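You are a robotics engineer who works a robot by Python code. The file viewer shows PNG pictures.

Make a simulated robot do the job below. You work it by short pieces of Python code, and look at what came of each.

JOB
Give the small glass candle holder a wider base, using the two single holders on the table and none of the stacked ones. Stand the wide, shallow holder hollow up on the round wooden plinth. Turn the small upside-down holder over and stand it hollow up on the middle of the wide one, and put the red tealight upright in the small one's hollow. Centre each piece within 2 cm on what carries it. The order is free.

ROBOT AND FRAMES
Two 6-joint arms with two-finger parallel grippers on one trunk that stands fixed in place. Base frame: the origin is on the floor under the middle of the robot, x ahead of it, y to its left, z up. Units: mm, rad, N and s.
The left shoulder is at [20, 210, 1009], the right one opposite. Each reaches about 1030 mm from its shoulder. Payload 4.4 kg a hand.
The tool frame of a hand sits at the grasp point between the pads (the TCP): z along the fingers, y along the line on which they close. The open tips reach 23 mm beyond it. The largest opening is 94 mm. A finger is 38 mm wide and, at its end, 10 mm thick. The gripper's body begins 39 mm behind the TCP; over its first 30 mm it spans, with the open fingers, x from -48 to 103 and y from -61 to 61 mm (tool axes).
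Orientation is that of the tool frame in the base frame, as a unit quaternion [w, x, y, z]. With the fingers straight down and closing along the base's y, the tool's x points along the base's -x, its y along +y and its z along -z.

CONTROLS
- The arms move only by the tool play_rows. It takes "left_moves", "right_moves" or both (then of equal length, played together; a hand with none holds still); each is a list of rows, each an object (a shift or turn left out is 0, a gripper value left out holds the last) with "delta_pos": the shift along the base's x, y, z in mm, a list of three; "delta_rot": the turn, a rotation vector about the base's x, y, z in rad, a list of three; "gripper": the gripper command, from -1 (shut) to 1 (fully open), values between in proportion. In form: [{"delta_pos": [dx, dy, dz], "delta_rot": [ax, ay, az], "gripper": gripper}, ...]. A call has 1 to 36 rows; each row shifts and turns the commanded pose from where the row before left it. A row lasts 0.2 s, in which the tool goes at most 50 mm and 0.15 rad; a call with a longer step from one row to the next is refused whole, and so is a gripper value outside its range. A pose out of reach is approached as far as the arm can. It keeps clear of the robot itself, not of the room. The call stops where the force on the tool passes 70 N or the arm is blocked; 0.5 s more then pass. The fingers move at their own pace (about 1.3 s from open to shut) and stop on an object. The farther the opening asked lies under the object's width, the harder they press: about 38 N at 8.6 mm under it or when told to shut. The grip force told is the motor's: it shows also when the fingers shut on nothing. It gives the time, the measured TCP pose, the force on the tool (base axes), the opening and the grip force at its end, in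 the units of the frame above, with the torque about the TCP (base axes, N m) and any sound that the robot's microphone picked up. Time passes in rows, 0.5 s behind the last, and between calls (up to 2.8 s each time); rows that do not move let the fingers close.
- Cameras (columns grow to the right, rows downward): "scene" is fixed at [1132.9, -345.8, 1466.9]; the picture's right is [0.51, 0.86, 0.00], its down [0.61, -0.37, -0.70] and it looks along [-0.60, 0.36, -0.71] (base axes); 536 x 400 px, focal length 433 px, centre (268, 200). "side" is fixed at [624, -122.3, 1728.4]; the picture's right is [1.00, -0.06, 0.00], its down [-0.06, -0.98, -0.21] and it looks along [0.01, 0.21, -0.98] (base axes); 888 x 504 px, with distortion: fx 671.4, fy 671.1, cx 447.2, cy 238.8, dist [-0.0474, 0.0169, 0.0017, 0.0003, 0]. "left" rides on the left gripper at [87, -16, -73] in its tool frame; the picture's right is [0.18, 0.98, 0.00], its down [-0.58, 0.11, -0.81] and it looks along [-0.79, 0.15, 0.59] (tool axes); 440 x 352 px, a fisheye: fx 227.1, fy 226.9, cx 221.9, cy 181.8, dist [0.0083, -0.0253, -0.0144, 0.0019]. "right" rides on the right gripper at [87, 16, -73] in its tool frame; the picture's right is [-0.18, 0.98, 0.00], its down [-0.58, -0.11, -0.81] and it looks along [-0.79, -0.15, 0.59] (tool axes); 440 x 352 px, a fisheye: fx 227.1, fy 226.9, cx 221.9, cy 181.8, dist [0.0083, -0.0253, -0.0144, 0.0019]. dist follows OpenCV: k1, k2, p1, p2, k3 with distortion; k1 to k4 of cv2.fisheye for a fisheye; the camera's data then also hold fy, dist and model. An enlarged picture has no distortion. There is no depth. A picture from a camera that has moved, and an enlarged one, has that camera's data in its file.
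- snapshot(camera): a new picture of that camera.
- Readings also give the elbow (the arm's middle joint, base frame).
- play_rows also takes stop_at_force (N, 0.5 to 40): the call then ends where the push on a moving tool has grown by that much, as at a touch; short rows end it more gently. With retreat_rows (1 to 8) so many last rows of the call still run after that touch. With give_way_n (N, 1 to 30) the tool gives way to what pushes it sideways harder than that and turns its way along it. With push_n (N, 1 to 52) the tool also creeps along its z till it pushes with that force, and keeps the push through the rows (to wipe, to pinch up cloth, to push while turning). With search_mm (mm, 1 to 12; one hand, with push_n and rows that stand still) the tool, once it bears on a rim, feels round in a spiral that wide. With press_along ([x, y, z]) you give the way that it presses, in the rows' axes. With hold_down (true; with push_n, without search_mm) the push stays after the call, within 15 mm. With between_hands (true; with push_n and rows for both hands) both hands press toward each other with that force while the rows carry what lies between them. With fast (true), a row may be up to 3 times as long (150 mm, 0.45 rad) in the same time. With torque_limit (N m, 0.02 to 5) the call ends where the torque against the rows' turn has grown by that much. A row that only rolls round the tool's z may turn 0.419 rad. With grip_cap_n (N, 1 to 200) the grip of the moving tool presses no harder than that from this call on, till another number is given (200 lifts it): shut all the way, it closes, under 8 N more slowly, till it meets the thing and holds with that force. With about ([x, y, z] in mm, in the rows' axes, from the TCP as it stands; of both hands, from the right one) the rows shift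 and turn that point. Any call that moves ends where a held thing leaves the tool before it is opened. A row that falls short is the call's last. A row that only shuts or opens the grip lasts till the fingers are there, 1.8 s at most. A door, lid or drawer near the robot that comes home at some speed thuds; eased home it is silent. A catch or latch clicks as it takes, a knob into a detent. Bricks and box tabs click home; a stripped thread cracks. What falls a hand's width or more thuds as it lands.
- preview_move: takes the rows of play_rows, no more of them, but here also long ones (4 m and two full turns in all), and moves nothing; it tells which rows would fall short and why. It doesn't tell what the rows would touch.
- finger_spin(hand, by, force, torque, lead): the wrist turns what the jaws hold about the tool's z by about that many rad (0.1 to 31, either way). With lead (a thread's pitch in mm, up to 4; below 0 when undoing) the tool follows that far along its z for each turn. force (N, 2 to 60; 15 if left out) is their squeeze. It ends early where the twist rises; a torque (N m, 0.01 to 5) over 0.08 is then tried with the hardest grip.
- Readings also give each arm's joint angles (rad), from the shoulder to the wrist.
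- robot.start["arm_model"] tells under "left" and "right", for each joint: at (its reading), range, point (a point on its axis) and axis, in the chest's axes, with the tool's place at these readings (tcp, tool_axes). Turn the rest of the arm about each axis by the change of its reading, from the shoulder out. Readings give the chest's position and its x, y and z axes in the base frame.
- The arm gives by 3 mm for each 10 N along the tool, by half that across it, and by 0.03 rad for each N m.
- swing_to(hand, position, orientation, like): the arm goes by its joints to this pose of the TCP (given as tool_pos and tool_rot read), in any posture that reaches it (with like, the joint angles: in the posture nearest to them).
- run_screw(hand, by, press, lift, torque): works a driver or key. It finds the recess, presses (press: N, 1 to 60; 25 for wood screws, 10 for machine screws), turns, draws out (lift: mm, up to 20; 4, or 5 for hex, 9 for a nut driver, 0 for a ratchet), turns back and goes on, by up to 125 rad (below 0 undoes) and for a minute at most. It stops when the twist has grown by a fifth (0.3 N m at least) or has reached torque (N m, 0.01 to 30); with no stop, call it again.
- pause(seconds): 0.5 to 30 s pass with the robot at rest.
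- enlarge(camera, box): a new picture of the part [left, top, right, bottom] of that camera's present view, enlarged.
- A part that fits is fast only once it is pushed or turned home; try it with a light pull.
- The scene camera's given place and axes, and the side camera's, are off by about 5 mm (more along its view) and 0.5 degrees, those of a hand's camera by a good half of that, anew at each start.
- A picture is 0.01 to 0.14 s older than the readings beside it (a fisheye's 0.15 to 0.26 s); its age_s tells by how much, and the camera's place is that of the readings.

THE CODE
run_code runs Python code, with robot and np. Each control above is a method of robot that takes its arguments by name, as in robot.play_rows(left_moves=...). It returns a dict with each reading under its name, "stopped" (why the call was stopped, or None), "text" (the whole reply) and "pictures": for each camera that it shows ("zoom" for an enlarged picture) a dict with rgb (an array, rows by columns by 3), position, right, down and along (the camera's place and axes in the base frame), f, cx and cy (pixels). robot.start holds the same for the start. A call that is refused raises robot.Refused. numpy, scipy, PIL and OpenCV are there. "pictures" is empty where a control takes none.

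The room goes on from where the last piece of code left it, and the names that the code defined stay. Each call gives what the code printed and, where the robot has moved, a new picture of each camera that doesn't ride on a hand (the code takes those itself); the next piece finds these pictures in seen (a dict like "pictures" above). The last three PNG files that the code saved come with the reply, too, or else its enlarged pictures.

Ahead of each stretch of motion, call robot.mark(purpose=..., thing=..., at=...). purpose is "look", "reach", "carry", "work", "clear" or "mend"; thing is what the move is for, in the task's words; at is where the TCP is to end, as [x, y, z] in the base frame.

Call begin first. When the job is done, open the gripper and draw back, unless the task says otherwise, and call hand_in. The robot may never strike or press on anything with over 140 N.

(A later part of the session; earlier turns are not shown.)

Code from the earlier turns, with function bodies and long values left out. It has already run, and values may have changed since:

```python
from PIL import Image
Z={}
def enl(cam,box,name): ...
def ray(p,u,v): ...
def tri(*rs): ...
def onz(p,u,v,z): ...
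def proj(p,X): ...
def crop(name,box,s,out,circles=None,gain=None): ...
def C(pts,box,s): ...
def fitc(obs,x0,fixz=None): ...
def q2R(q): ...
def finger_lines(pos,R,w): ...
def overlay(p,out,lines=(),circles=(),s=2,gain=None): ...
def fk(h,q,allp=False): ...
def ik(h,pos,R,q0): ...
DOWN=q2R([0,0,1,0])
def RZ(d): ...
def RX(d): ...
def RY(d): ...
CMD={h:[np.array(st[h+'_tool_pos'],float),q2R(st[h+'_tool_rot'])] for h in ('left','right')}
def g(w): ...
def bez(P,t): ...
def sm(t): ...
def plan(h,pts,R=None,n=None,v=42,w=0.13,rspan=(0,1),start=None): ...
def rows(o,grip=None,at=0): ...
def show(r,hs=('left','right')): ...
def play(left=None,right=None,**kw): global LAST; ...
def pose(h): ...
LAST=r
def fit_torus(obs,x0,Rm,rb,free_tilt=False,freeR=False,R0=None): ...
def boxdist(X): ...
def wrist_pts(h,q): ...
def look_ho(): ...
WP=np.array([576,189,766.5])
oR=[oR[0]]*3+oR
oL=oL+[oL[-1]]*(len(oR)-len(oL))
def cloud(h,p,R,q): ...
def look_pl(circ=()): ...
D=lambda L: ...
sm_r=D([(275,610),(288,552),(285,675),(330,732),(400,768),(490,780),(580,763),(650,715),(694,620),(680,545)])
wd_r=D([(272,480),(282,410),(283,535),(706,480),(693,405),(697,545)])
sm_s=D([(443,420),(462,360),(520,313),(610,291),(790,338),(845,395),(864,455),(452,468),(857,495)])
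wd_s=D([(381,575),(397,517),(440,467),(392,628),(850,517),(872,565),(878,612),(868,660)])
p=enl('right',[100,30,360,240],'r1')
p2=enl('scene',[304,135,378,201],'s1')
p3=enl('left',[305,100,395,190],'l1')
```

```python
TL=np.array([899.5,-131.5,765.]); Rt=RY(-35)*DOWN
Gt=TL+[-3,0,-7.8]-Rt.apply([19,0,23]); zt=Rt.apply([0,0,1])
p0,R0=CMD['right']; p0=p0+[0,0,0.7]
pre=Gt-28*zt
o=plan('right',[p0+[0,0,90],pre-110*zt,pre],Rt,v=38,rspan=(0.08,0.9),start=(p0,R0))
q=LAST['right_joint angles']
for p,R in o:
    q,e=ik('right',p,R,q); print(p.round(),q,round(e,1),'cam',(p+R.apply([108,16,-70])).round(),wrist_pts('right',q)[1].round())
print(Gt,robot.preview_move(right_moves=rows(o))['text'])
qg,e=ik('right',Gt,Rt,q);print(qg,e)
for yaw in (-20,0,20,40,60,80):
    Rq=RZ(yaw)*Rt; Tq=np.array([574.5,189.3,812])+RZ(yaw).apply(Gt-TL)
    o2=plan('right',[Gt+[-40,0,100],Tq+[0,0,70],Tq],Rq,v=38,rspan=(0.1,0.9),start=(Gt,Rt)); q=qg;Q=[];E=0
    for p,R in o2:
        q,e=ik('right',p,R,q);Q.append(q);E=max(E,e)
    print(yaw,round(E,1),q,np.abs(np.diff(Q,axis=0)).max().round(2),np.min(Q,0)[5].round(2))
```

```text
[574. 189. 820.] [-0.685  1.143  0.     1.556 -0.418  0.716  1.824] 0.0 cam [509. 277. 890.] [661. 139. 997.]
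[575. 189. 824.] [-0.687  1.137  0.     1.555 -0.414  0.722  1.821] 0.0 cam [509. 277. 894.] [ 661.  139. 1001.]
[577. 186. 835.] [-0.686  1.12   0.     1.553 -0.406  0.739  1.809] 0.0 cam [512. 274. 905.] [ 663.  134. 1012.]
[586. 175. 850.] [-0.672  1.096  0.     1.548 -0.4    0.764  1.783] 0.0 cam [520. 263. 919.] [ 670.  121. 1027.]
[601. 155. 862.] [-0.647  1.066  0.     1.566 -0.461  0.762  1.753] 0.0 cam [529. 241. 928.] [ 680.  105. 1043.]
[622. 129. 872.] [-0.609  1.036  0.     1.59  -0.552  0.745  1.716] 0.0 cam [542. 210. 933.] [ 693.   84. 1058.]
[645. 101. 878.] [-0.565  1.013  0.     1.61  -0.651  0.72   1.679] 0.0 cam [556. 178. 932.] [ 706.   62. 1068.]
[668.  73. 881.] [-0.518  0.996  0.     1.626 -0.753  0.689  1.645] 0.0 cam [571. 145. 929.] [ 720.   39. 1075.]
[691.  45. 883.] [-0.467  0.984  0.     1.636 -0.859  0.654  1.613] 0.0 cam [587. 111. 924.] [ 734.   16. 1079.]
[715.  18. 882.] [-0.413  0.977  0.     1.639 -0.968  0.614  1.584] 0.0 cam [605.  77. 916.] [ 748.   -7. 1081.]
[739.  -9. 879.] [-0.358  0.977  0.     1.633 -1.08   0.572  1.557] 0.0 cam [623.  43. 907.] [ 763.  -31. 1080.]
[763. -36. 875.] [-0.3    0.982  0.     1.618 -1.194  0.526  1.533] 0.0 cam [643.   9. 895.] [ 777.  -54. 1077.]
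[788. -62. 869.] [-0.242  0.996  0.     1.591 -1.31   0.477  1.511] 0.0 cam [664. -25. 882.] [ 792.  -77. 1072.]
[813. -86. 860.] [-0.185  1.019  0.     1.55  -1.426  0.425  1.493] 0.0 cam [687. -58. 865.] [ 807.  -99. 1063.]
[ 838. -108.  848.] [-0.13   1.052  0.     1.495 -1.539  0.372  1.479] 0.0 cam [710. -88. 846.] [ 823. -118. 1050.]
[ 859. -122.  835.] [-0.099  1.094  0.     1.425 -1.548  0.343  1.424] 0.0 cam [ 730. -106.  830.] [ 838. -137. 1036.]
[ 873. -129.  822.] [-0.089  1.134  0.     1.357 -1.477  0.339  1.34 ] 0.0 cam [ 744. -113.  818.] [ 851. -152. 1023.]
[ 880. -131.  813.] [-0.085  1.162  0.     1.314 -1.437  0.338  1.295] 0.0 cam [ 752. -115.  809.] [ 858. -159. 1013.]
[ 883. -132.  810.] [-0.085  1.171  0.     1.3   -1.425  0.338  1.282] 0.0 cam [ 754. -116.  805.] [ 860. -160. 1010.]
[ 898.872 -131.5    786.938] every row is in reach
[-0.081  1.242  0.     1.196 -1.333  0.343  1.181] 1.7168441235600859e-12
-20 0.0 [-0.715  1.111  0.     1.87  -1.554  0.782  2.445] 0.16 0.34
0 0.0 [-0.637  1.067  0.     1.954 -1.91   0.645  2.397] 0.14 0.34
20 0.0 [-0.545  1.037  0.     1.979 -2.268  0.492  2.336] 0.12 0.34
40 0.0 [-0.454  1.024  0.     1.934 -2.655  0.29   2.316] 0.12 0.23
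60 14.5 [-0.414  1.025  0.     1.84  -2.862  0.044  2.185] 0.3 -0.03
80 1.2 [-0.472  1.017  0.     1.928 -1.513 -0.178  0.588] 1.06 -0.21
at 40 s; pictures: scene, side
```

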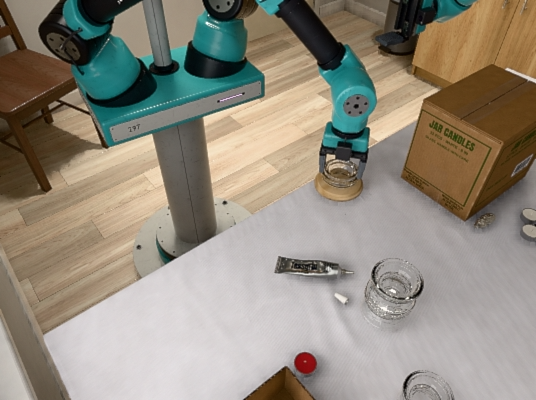

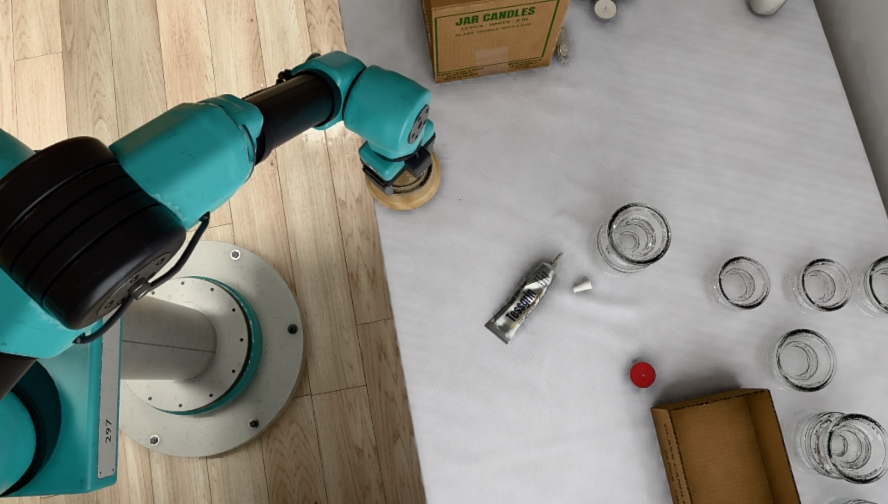

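```python
robot.mark(purpose='clear',thing='small holder',at=o[3][0].tolist())
r=play(right=[{'delta_pos':[0,0,0.7],'gripper':g(88)},{}])
if r['right_gripper_width']>84 and not r['stopped']:
    robot.mark(purpose='reach',thing='red tealight',at=Gt.tolist())
    r=play(right=rows(o,g(54),5))
    def look_tl():
        p=enl('right',[110,60,340,250],'r1'); p2=enl('scene',[255,310,345,390],'s1'); 
        fl=finger_lines(*pose('right'),LAST['right_gripper_width']); circ=[(TL,19,(0,255,0)),(TL-[0,0,15],19,(0,0,255))]
        overlay(p,'a.png',fl,circ,s=2.5); overlay(p2,'b.png',fl,circ,s=2)
    look_tl(); enl('scene',[304,135,378,201],'sc_n')
```

```text
t 40.6 stopped None
right pos [575.0, 188.8, 820.5] cmd [574.4 189.3 819.8] roterr [0. 0. 0.] F [0.1, 0.7, -0.2] T [0.0, 0.04, -0.02] w 88.3 gf 0.1
t 44.6 stopped None
right pos [884.4, -130.9, 810.4] cmd [ 882.811 -131.5    809.875] roterr [-0.001  0.002  0.002] F [0.3, 0.0, 0.2] T [0.01, -0.02, 0.01] w 53.2 gf 0.0
r1 (440, 440, 3) {'position': array([ 770.4, -114.5,  819.2]), 'right': array([0.15 , 0.983, 0.106]), 'down': array([ 0.014, -0.11 ,  0.994]), 'along': array([ 0.989, -0.147, -0.03 ]), 'f': 349.6, 'cx': 212.4, 'cy': 277.2, 'age_s': 0.198}
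s1 (400, 536, 3) {'position': array([1132.9, -345.8, 1466.9]), 'right': array([0.514, 0.858, 0.   ]), 'down': array([ 0.612, -0.367, -0.701]), 'along': array([-0.601,  0.36 , -0.714]), 'f': 2163.3, 'cx': 108.0, 'cy': -550.0, 'age_s': 0.119}
sc_n (400, 536, 3) {'position': array([1132.9, -345.8, 1466.9]), 'right': array([0.514, 0.858, 0.   ]), 'down': array([ 0.612, -0.367, -0.701]), 'along': array([-0.601,  0.36 , -0.714]), 'f': 2622.2, 'cx': -174.4, 'cy': 393.9, 'age_s': 0.119}
at 45 s; pictures: scene, side, a.png, b.png, sc_n.png
```

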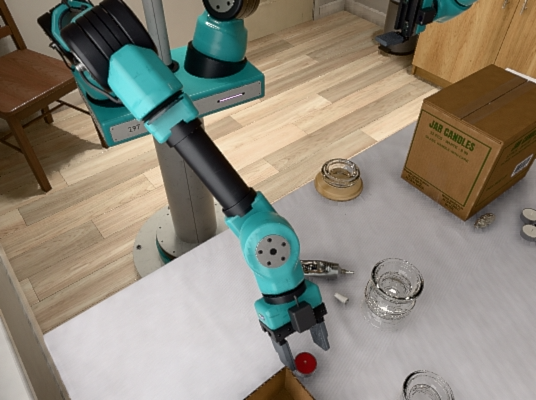

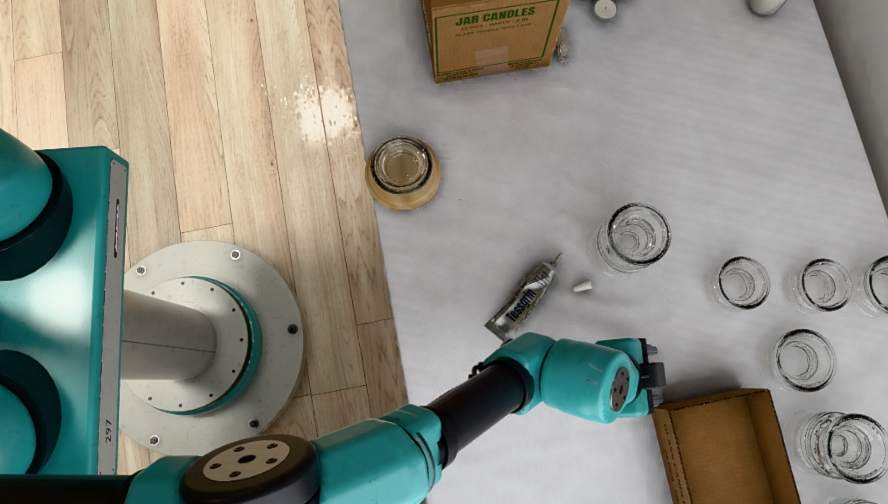

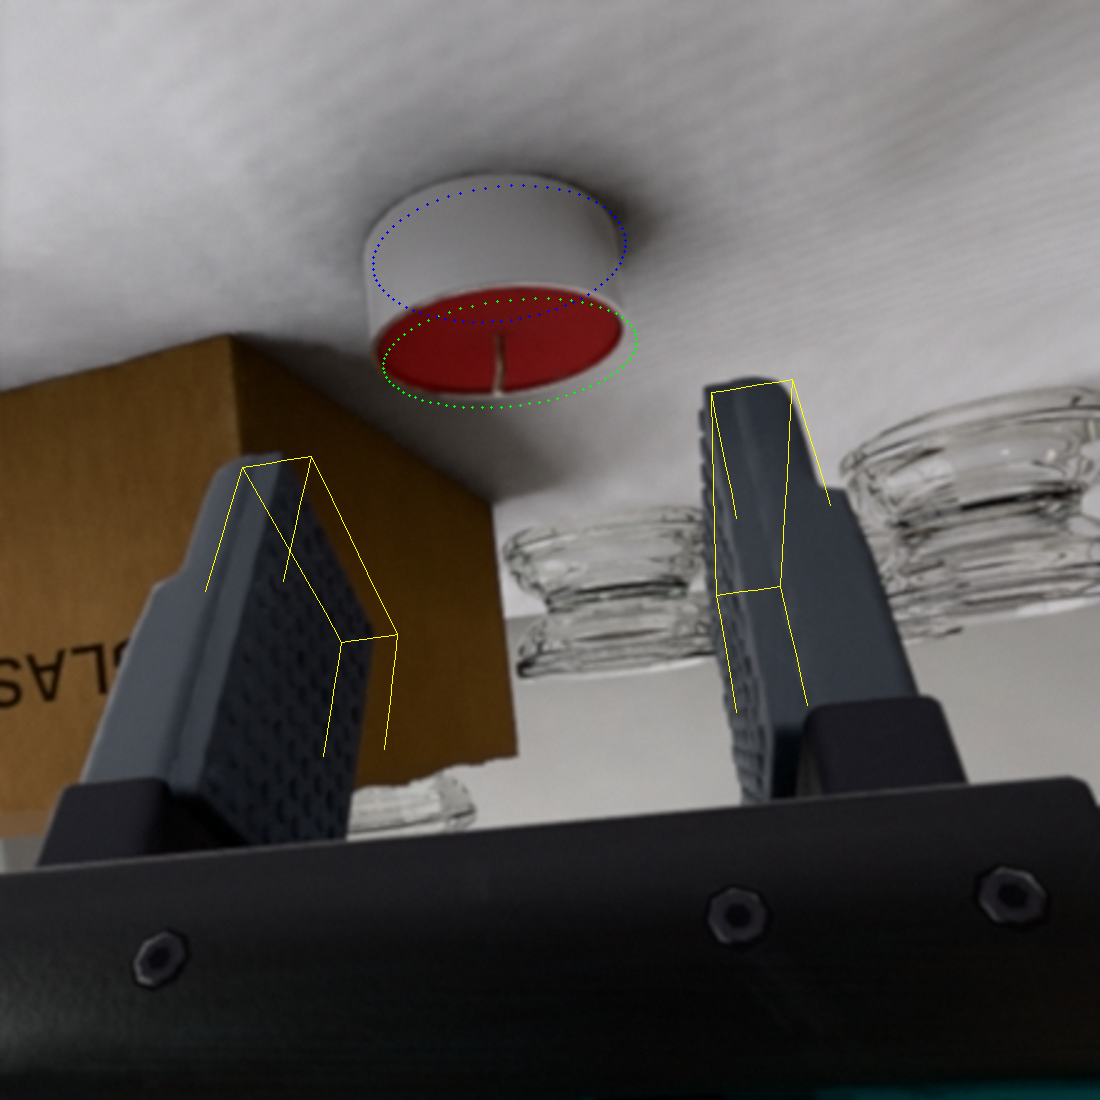

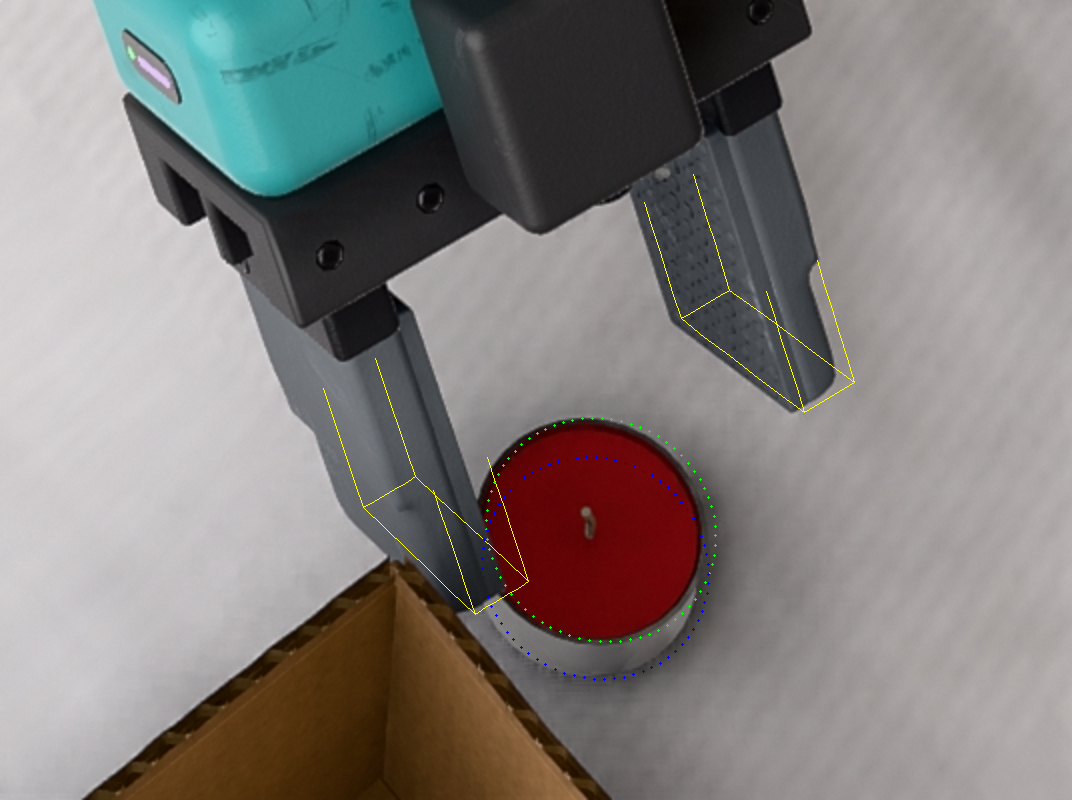

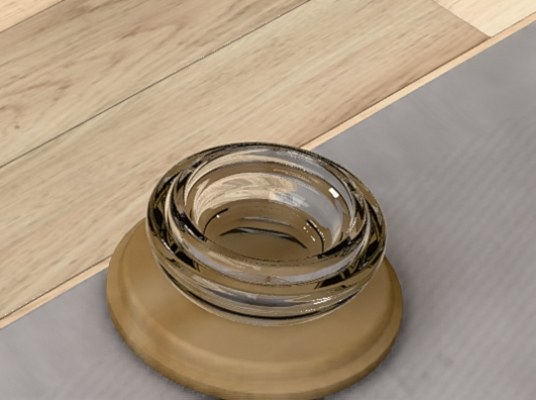

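```python
o=plan('right',[Gt+[-0.8,0.8,-0.5]],v=9)
r=play(right=rows(o))
look_tl(); enl('side',[353,125,453,211],'si_n')
```

```text
t 45.9 stopped None
right pos [899.3, -129.5, 787.4] cmd [ 898.072 -130.7    786.438] roterr [-0.001  0.002  0.002] F [0.4, -1.2, 0.0] T [-0.01, 0.01, 0.0] w 53.2 gf 0.1
r1 (440, 440, 3) {'position': array([ 784.1, -113.5,  796.5]), 'right': array([0.149, 0.983, 0.107]), 'down': array([ 0.014, -0.111,  0.994]), 'along': array([ 0.989, -0.146, -0.03 ]), 'f': 349.6, 'cx': 212.4, 'cy': 277.2, 'age_s': 0.226}
s1 (400, 536, 3) {'position': array([1132.9, -345.8, 1466.9]), 'right': array([0.514, 0.858, 0.   ]), 'down': array([ 0.612, -0.367, -0.701]), 'along': array([-0.601,  0.36 , -0.714]), 'f': 2163.3, 'cx': 108.0, 'cy': -550.0, 'age_s': 0.113}
si_n (505, 888, 3) {'position': array([ 624. , -122.3, 1728.4]), 'right': array([ 0.998, -0.061,  0.   ]), 'down': array([-0.06 , -0.977, -0.206]), 'along': array([ 0.013,  0.206, -0.979]), 'f': 3920.1, 'cx': 702.8, 'cy': 666.9, 'age_s': 0.101}
at 46 s; pictures: scene, side, a.png, b.png, si_n.png
```

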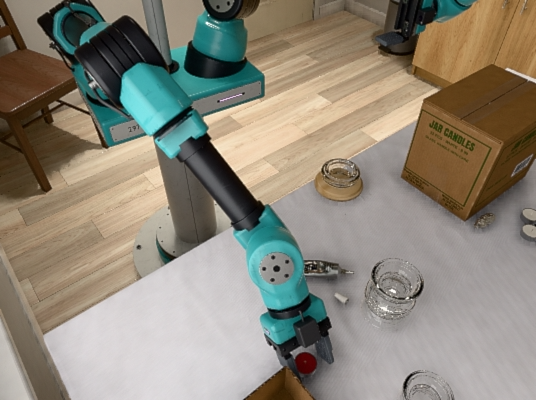

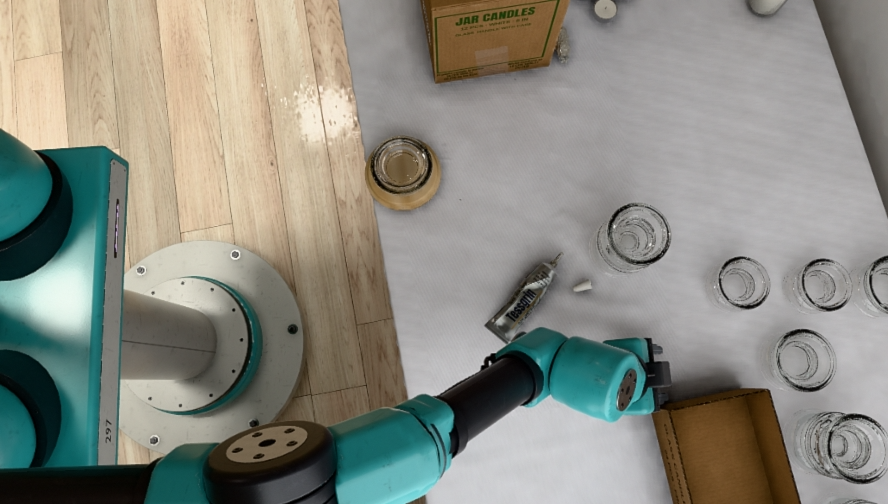

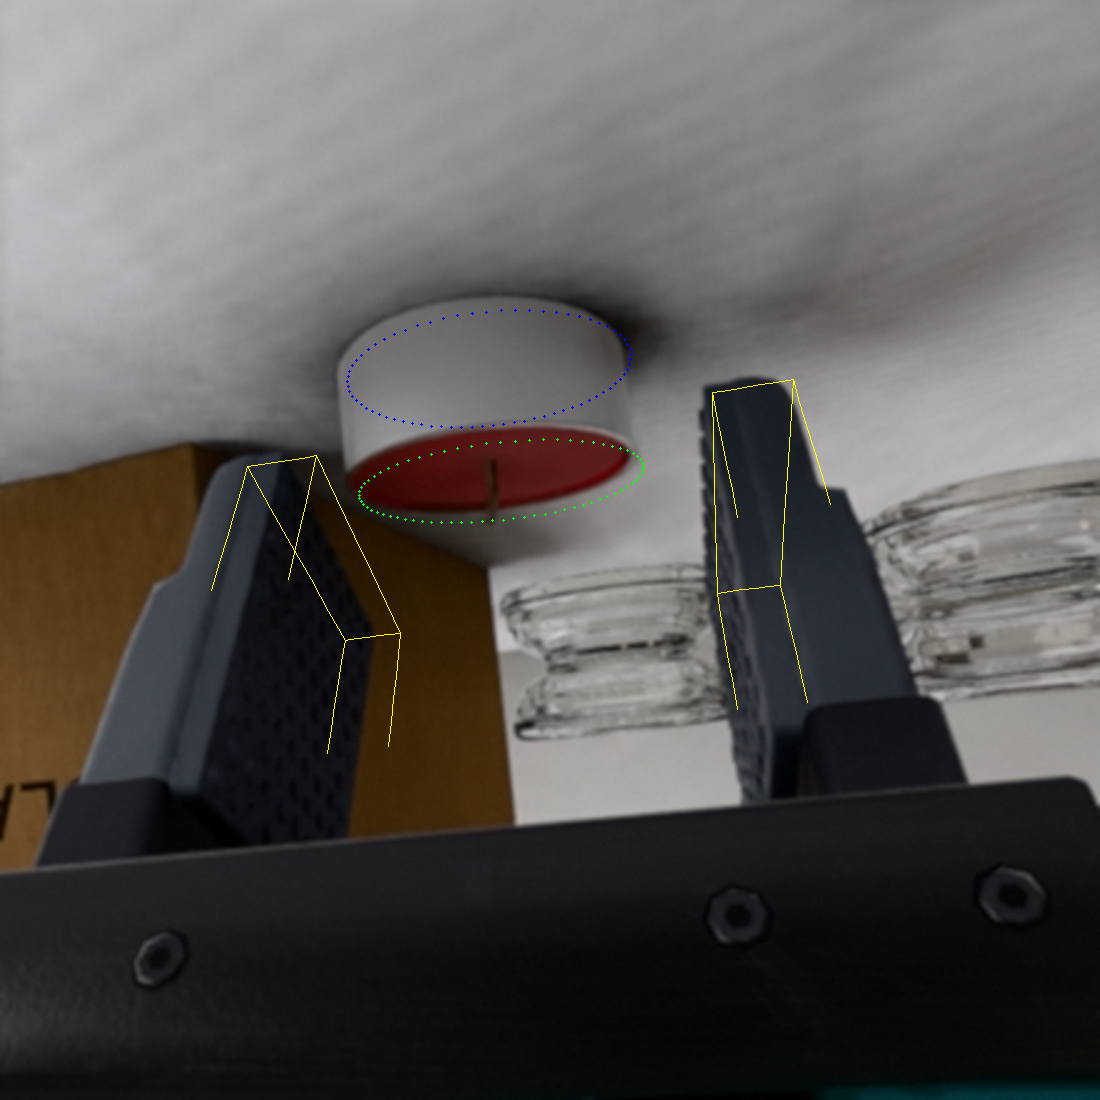

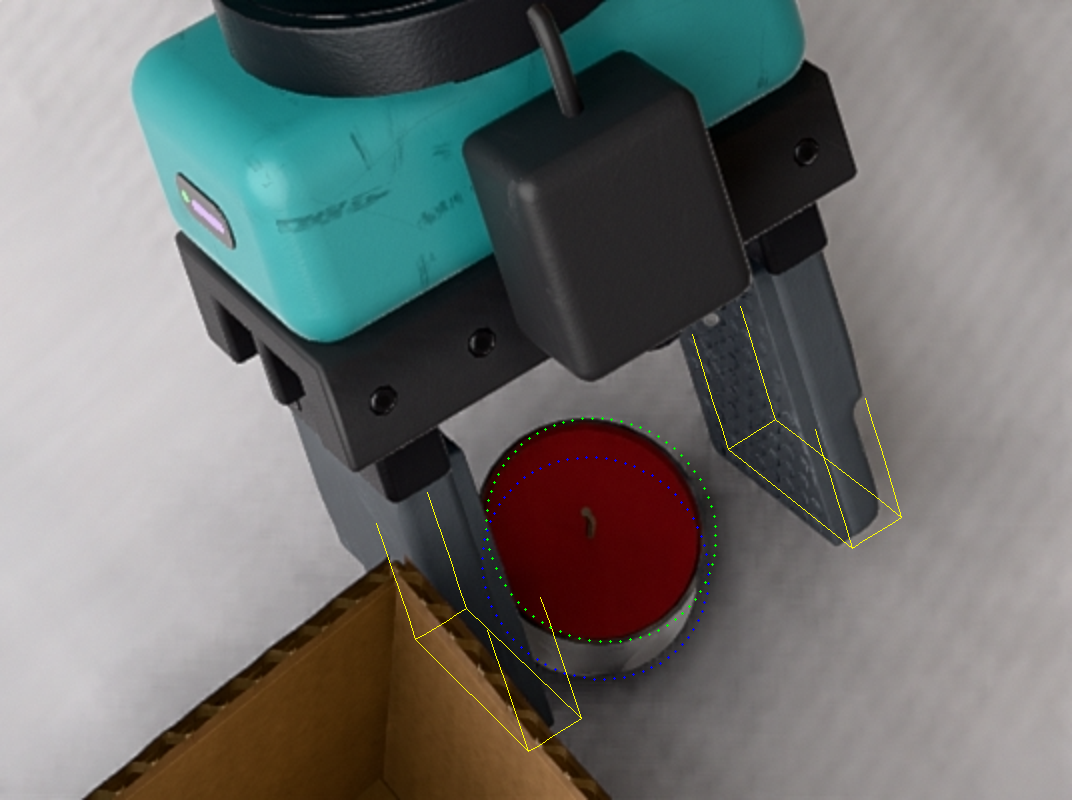

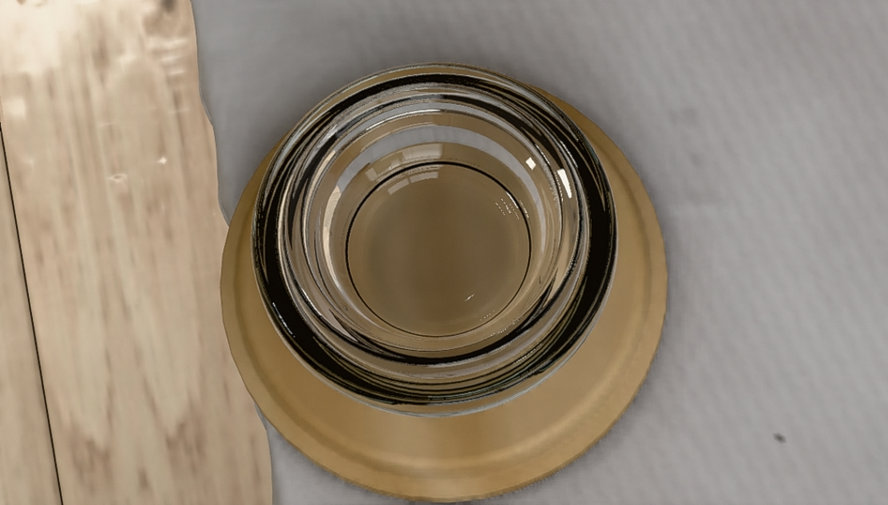

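```python
r=play(right=[{'delta_pos':[0.3,0,-1.3]},{'gripper':-1},{}],grip_cap_n=12)
Pt=pose('right'); enl('right',[110,60,340,250],'r_g0')
NC=np.array([574.8,189.2,801.6])
if 33<r['right_gripper_width']<40:
    robot.mark(purpose='carry',thing='red tealight',at=(NC+[0,0,16]).tolist())
    o=plan('right',[CMD['right'][0]+[-16,4,28]],v=11)
    r=play(right=rows(o))
p=enl('right',[110,60,340,250],'r1'); overlay(Z['r_g0'],'a.png',s=2); overlay(p,'b.png',s=2); enl('scene',[255,310,345,390],'s1')
```

```text
t 47.8 stopped None
right pos [898.8, -130.5, 784.3] cmd [ 898.372 -130.7    785.138] roterr [-0.001  0.002  0.002] F [0.0, 0.8, 0.8] T [-0.03, -0.02, 0.0] w 36.7 gf 9.9
r_g0 (440, 440, 3) {'position': array([ 785.7, -114.3,  795.2]), 'right': array([0.149, 0.983, 0.106]), 'down': array([ 0.013, -0.109,  0.994]), 'along': array([ 0.989, -0.147, -0.029]), 'f': 349.6, 'cx': 212.4, 'cy': 277.2, 'age_s': 0.217}
t 49.1 stopped None
right pos [884.6, -126.8, 814.8] cmd [ 882.372 -126.7    813.138] roterr [-0.001  0.002  0.002] F [0.4, -0.5, -0.7] T [-0.02, -0.01, 0.02] w 36.6 gf 11.2
r1 (440, 440, 3) {'position': array([ 770.9, -108.9,  822.5]), 'right': array([0.151, 0.983, 0.107]), 'down': array([ 0.013, -0.11 ,  0.994]), 'along': array([ 0.988, -0.149, -0.03 ]), 'f': 349.6, 'cx': 212.4, 'cy': 277.2, 'age_s': 0.227}
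s1 (400, 536, 3) {'position': array([1132.9, -345.8, 1466.9]), 'right': array([0.514, 0.858, 0.   ]), 'down': array([ 0.612, -0.367, -0.701]), 'along': array([-0.601,  0.36 , -0.714]), 'f': 2163.3, 'cx': 108.0, 'cy': -550.0, 'age_s': 0.115}
at 49 s; pictures: scene, side, a.png, b.png, s1.png
```

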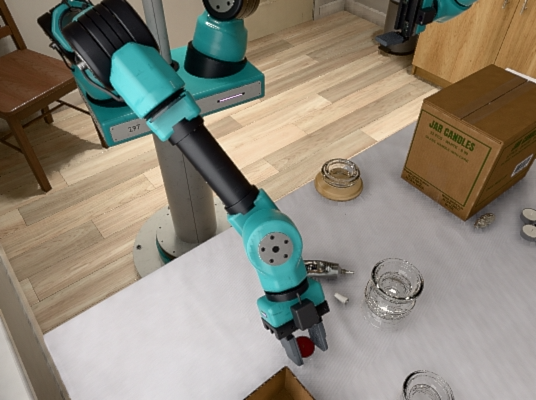

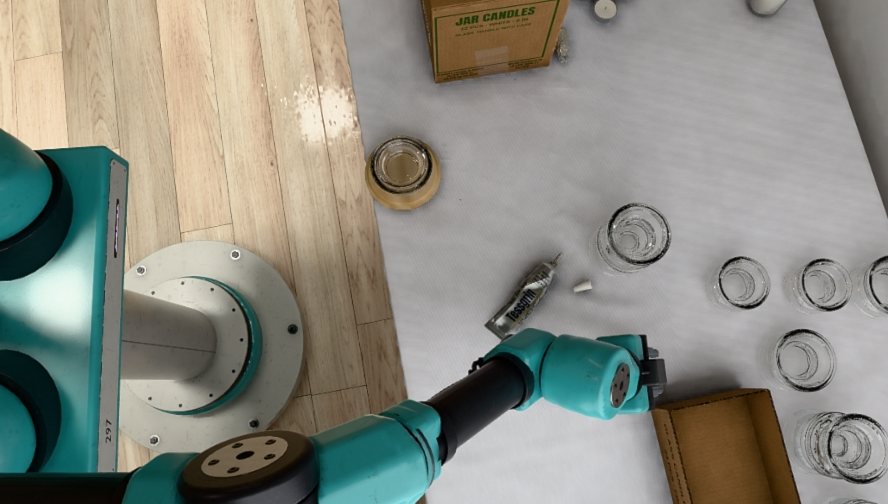

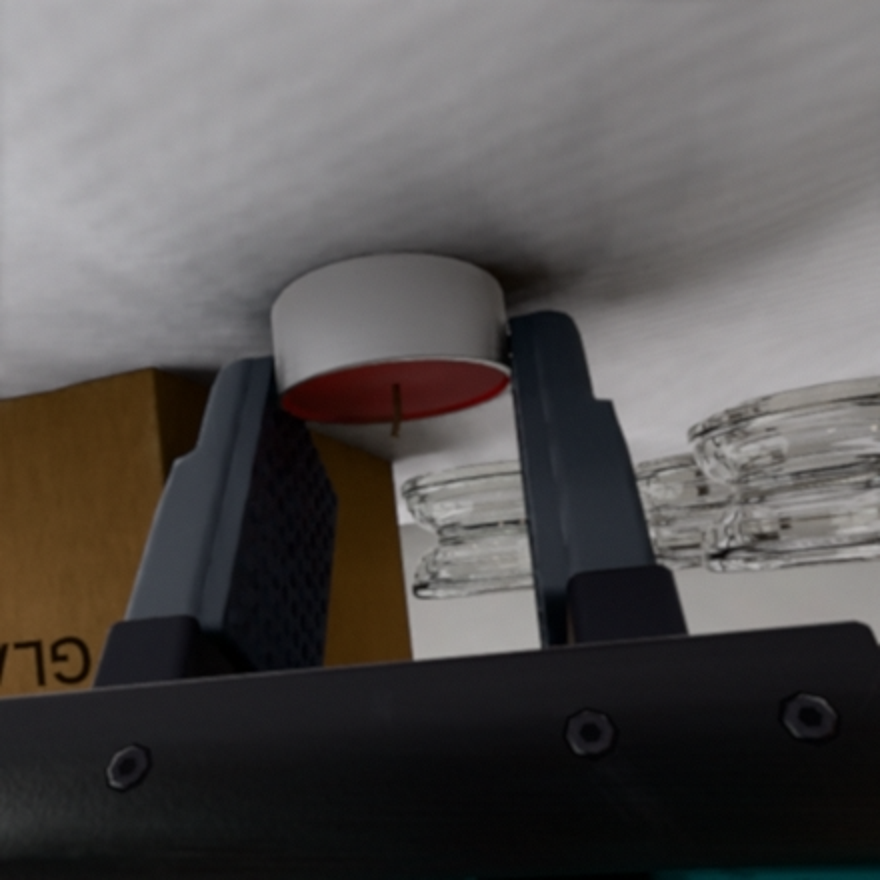

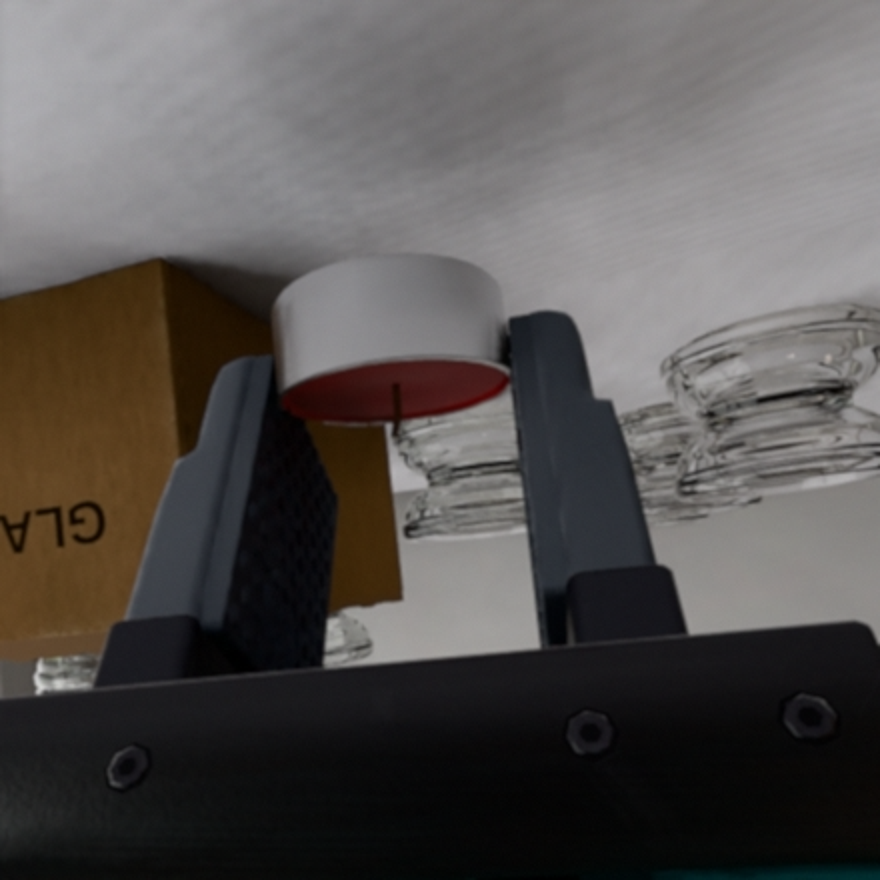

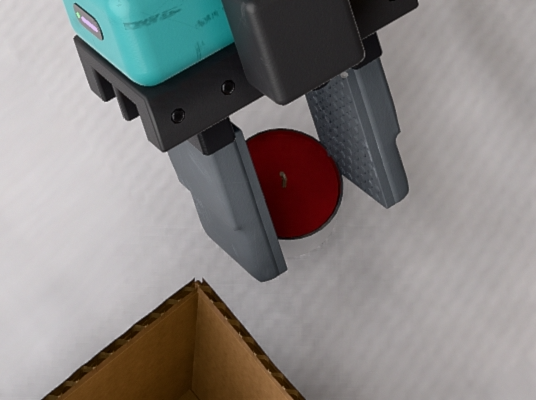

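```python
H=NC+[-0.8,0,43]
o=plan('right',[CMD['right'][0]+[-55,35,55],H+[25,-25,65],H],v=38)
pv=robot.preview_move(right_moves=rows(o)); print(pv['text'])
q=LAST['right_joint angles']; cl=cloud('left',*pose('left'),LAST['left_joint angles']); dm=1e9
for p,R in o:
    q,e=ik('right',p,R,q); dm=min(dm,min(np.linalg.norm(a-b)-ra-rb for a,ra in cl for b,rb in cloud('right',p,R,q)))
print(dm,min(np.hypot(p[0]-890,p[1]-51) for p,R in o),[p.round() for p,R in o[-6:]])
def look_in():
    p=enl('right',[110,30,340,230],'r1'); p2=enl('scene',[304,125,378,191],'s1'); p3=enl('side',[353,115,453,201],'s2')
    overlay(p,'a.png',s=2); overlay(p2,'b.png',s=2); overlay(p3,'c.png',s=1.6)
if 'every row' in pv['text'] and dm>40:
    r=play(right=rows(o)); look_in()
```

```text
every row is in reach
62.34048263030431 136.4049389019942 [array([639., 119., 877.]), array([615., 145., 873.]), array([595., 167., 866.]), array([582., 181., 857.]), array([576., 188., 848.]), array([574., 189., 845.])]
t 52.8 stopped None
right pos [575.7, 191.8, 844.5] cmd [574.  189.2 844.6] roterr [-0.001  0.002  0.002] F [-0.6, 0.4, -0.5] T [0.02, 0.04, -0.03] w 36.6 gf 10.8
r1 (440, 440, 3) {'position': array([463.2, 206.8, 852.9]), 'right': array([0.149, 0.983, 0.106]), 'down': array([ 0.016, -0.11 ,  0.994]), 'along': array([ 0.989, -0.146, -0.032]), 'f': 320.5, 'cx': 212.1, 'cy': 328.1, 'age_s': 0.226}
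s1 (400, 536, 3) {'position': array([1132.9, -345.8, 1466.9]), 'right': array([0.514, 0.858, 0.   ]), 'down': array([ 0.612, -0.367, -0.701]), 'along': array([-0.601,  0.36 , -0.714]), 'f': 2622.2, 'cx': -174.4, 'cy': 454.5, 'age_s': 0.114}
s2 (505, 888, 3) {'position': array([ 624. , -122.3, 1728.4]), 'right': array([ 0.998, -0.061,  0.   ]), 'down': array([-0.06 , -0.977, -0.206]), 'along': array([ 0.013,  0.206, -0.979]), 'f': 3920.1, 'cx': 702.8, 'cy': 725.6, 'age_s': 0.101}
at 53 s; pictures: scene, side, a.png, b.png, c.png
```

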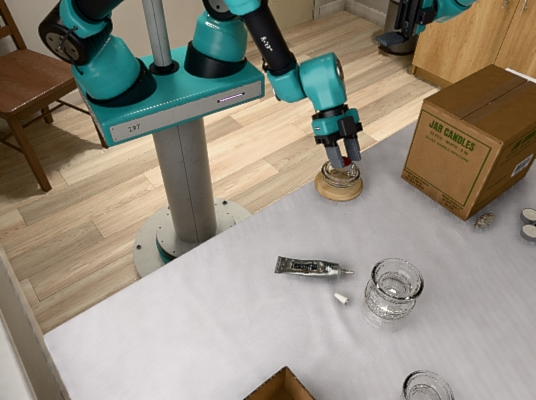

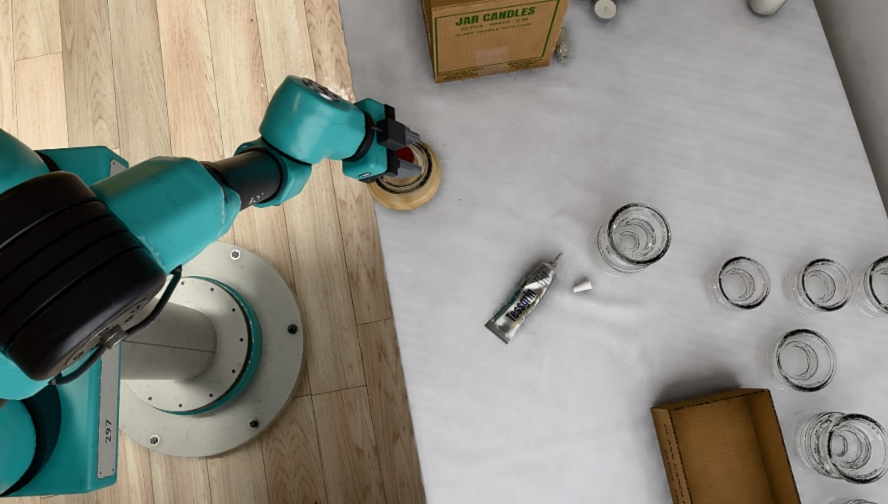

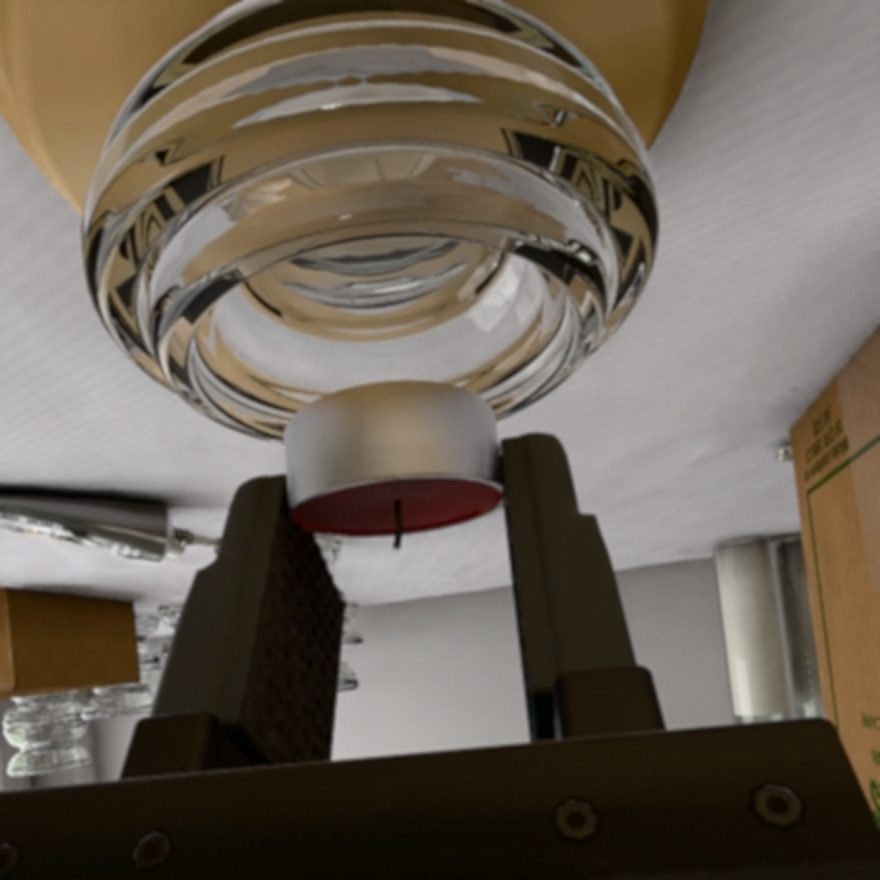

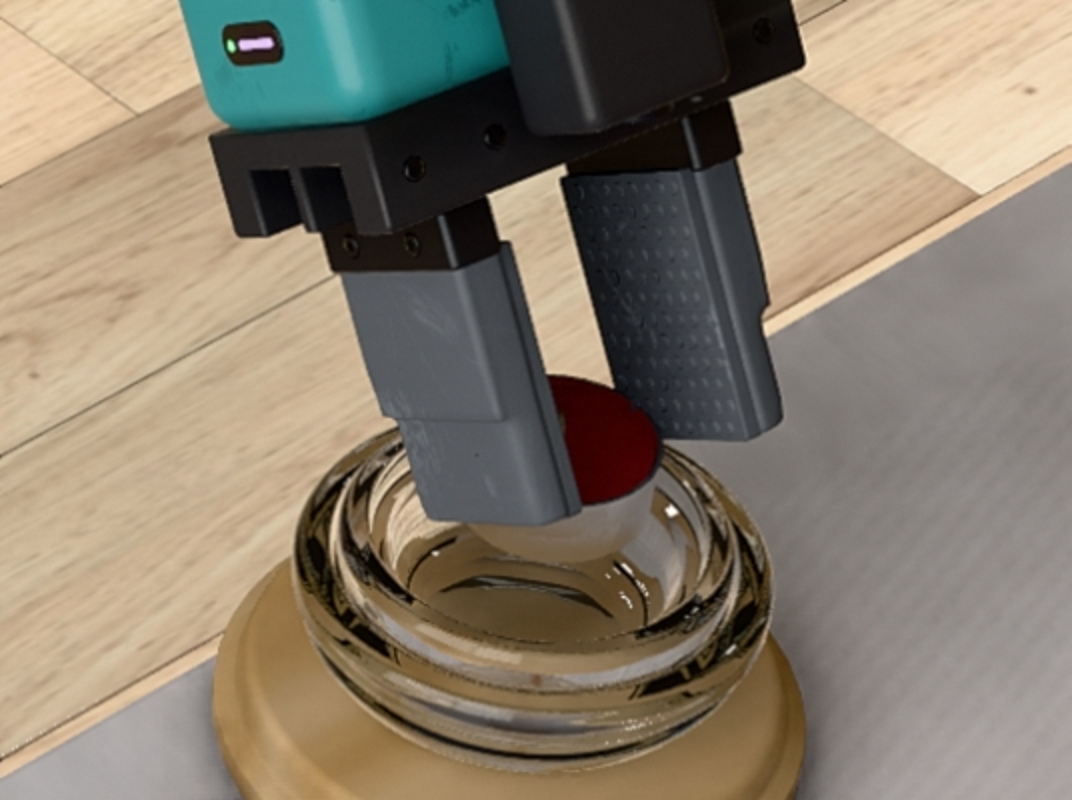

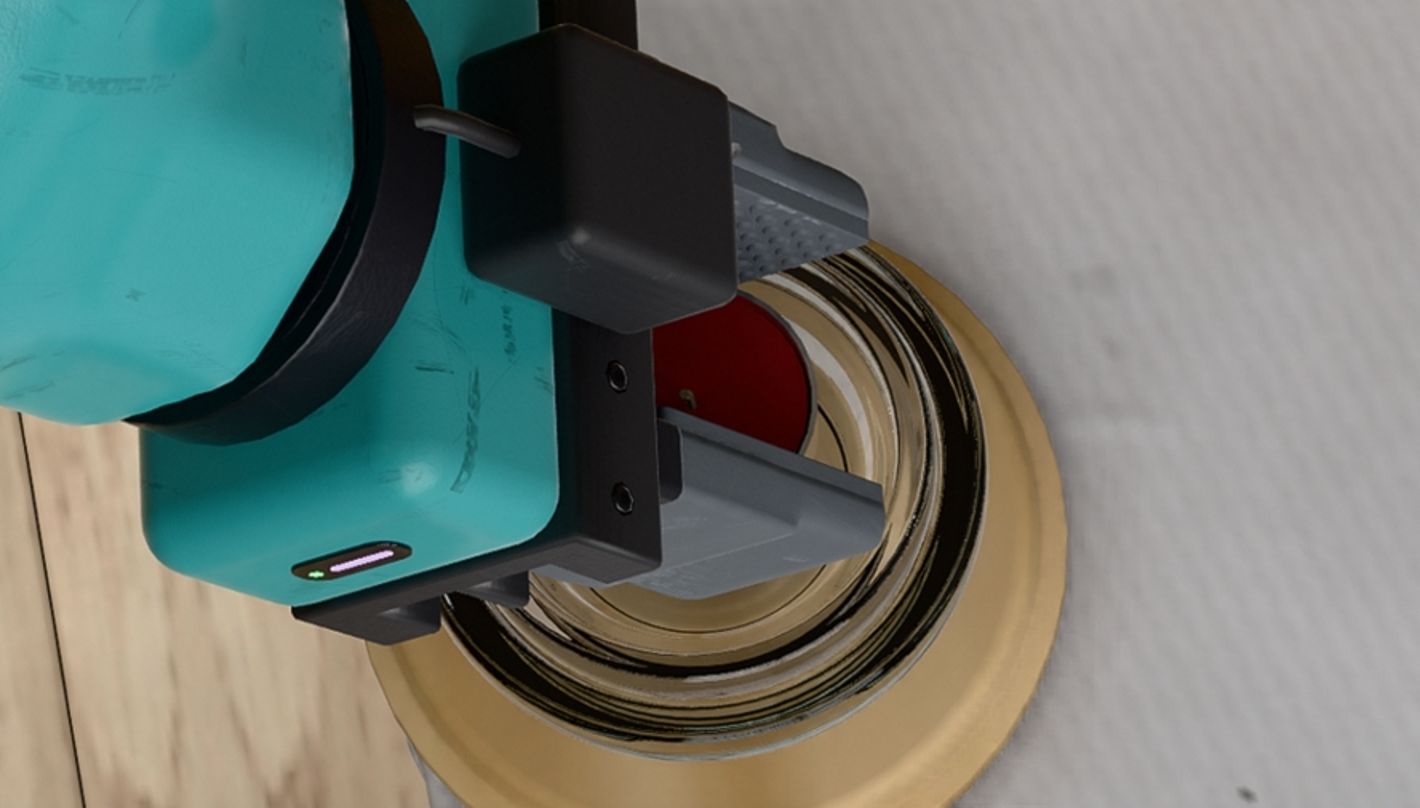

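```python
D=lambda L,s:[(u/s,v/s) for u,v in L]
# side view
print('tea side',fitc([(Z['s2'],D([(740,289),(785,322),(808,360),(817,405),(806,455)],1.6))],[575,189,0,19],826.5), onz(Z['s2'],690/1.6,408/1.6,825))
print('small side',onz(Z['si_n'],279,228,801),onz(Z['si_n'],588,222,801), 'wide',onz(Z['si_n'],252,238,795),onz(Z['si_n'],618,232,795))
# hand view: azimuths of the tangents
p=Z['r1']
def az(u,v): d=ray(p,u/2,v/2)[1]; return np.arctan2(d[1],d[0])
for n,A,B,rr in (('tea',(288,512),(505,490),19.05),('wide',(81,250),(659,215),45.6),('small',(138,305),(619,268),37.85)):
    a1,a2=az(*A),az(*B); dist=rr/np.sin(abs(a1-a2)/2); m=(a1+a2)/2
    print(n,np.degrees(m),p['position'][:2]+dist*np.array([np.cos(m),np.sin(m)]))
```

```text
tea side (array([575.911, 187.35 ,  -0.036,  20.529]), np.float64(0.03)) [577.251 187.477 825.   ]
small side [538.   189.79 801.  ] [614.444 186.668 801.   ] wide [530.631 189.615 795.   ] [621.698 185.606 795.   ]
tea -9.395991034233981 [574.378 188.403]
wide -9.110775289675285 [570.707 189.559]
small -8.92378490399885 [567.642 190.4  ]
at 53 s; pictures: none, as the robot has not moved
```

```python
r=play(right=[{'delta_pos':[-0.9,0.2,-4]},{'delta_pos':[-0.9,0.2,-4.5]},{'delta_pos':[0,0,-5]},{'delta_pos':[0,0,-4]},{'delta_pos':[0,0,-2.5]}]+[{'delta_pos':[0,0,-1.2]}]*9,stop_at_force=2.5)
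look_in()
```

```text
t 54.8 stopped stopped in row 8 (right hand): the force on the tool changed by as much as was asked; the commanded pose now lies on the row's line, as far along as the tool got
right pos [573.3, 190.7, 824.3] cmd [573.3 190.7 824.3] roterr [0. 0. 0.] F [0.3, 0.6, 0.8] T [0.02, 0.04, -0.03] w 36.4 gf 11.8
r1 (440, 440, 3) {'position': array([460.5, 207. , 833.7]), 'right': array([0.15 , 0.983, 0.105]), 'down': array([ 0.014, -0.108,  0.994]), 'along': array([ 0.989, -0.147, -0.03 ]), 'f': 320.5, 'cx': 212.1, 'cy': 328.1, 'age_s': 0.227}
s1 (400, 536, 3) {'position': array([1132.9, -345.8, 1466.9]), 'right': array([0.514, 0.858, 0.   ]), 'down': array([ 0.612, -0.367, -0.701]), 'along': array([-0.601,  0.36 , -0.714]), 'f': 2622.2, 'cx': -174.4, 'cy': 454.5, 'age_s': 0.114}
s2 (505, 888, 3) {'position': array([ 624. , -122.3, 1728.4]), 'right': array([ 0.998, -0.061,  0.   ]), 'down': array([-0.06 , -0.977, -0.206]), 'along': array([ 0.013,  0.206, -0.979]), 'f': 3920.1, 'cx': 702.8, 'cy': 725.6, 'age_s': 0.102}
at 55 s; pictures: scene, side, a.png, b.png, c.png
```

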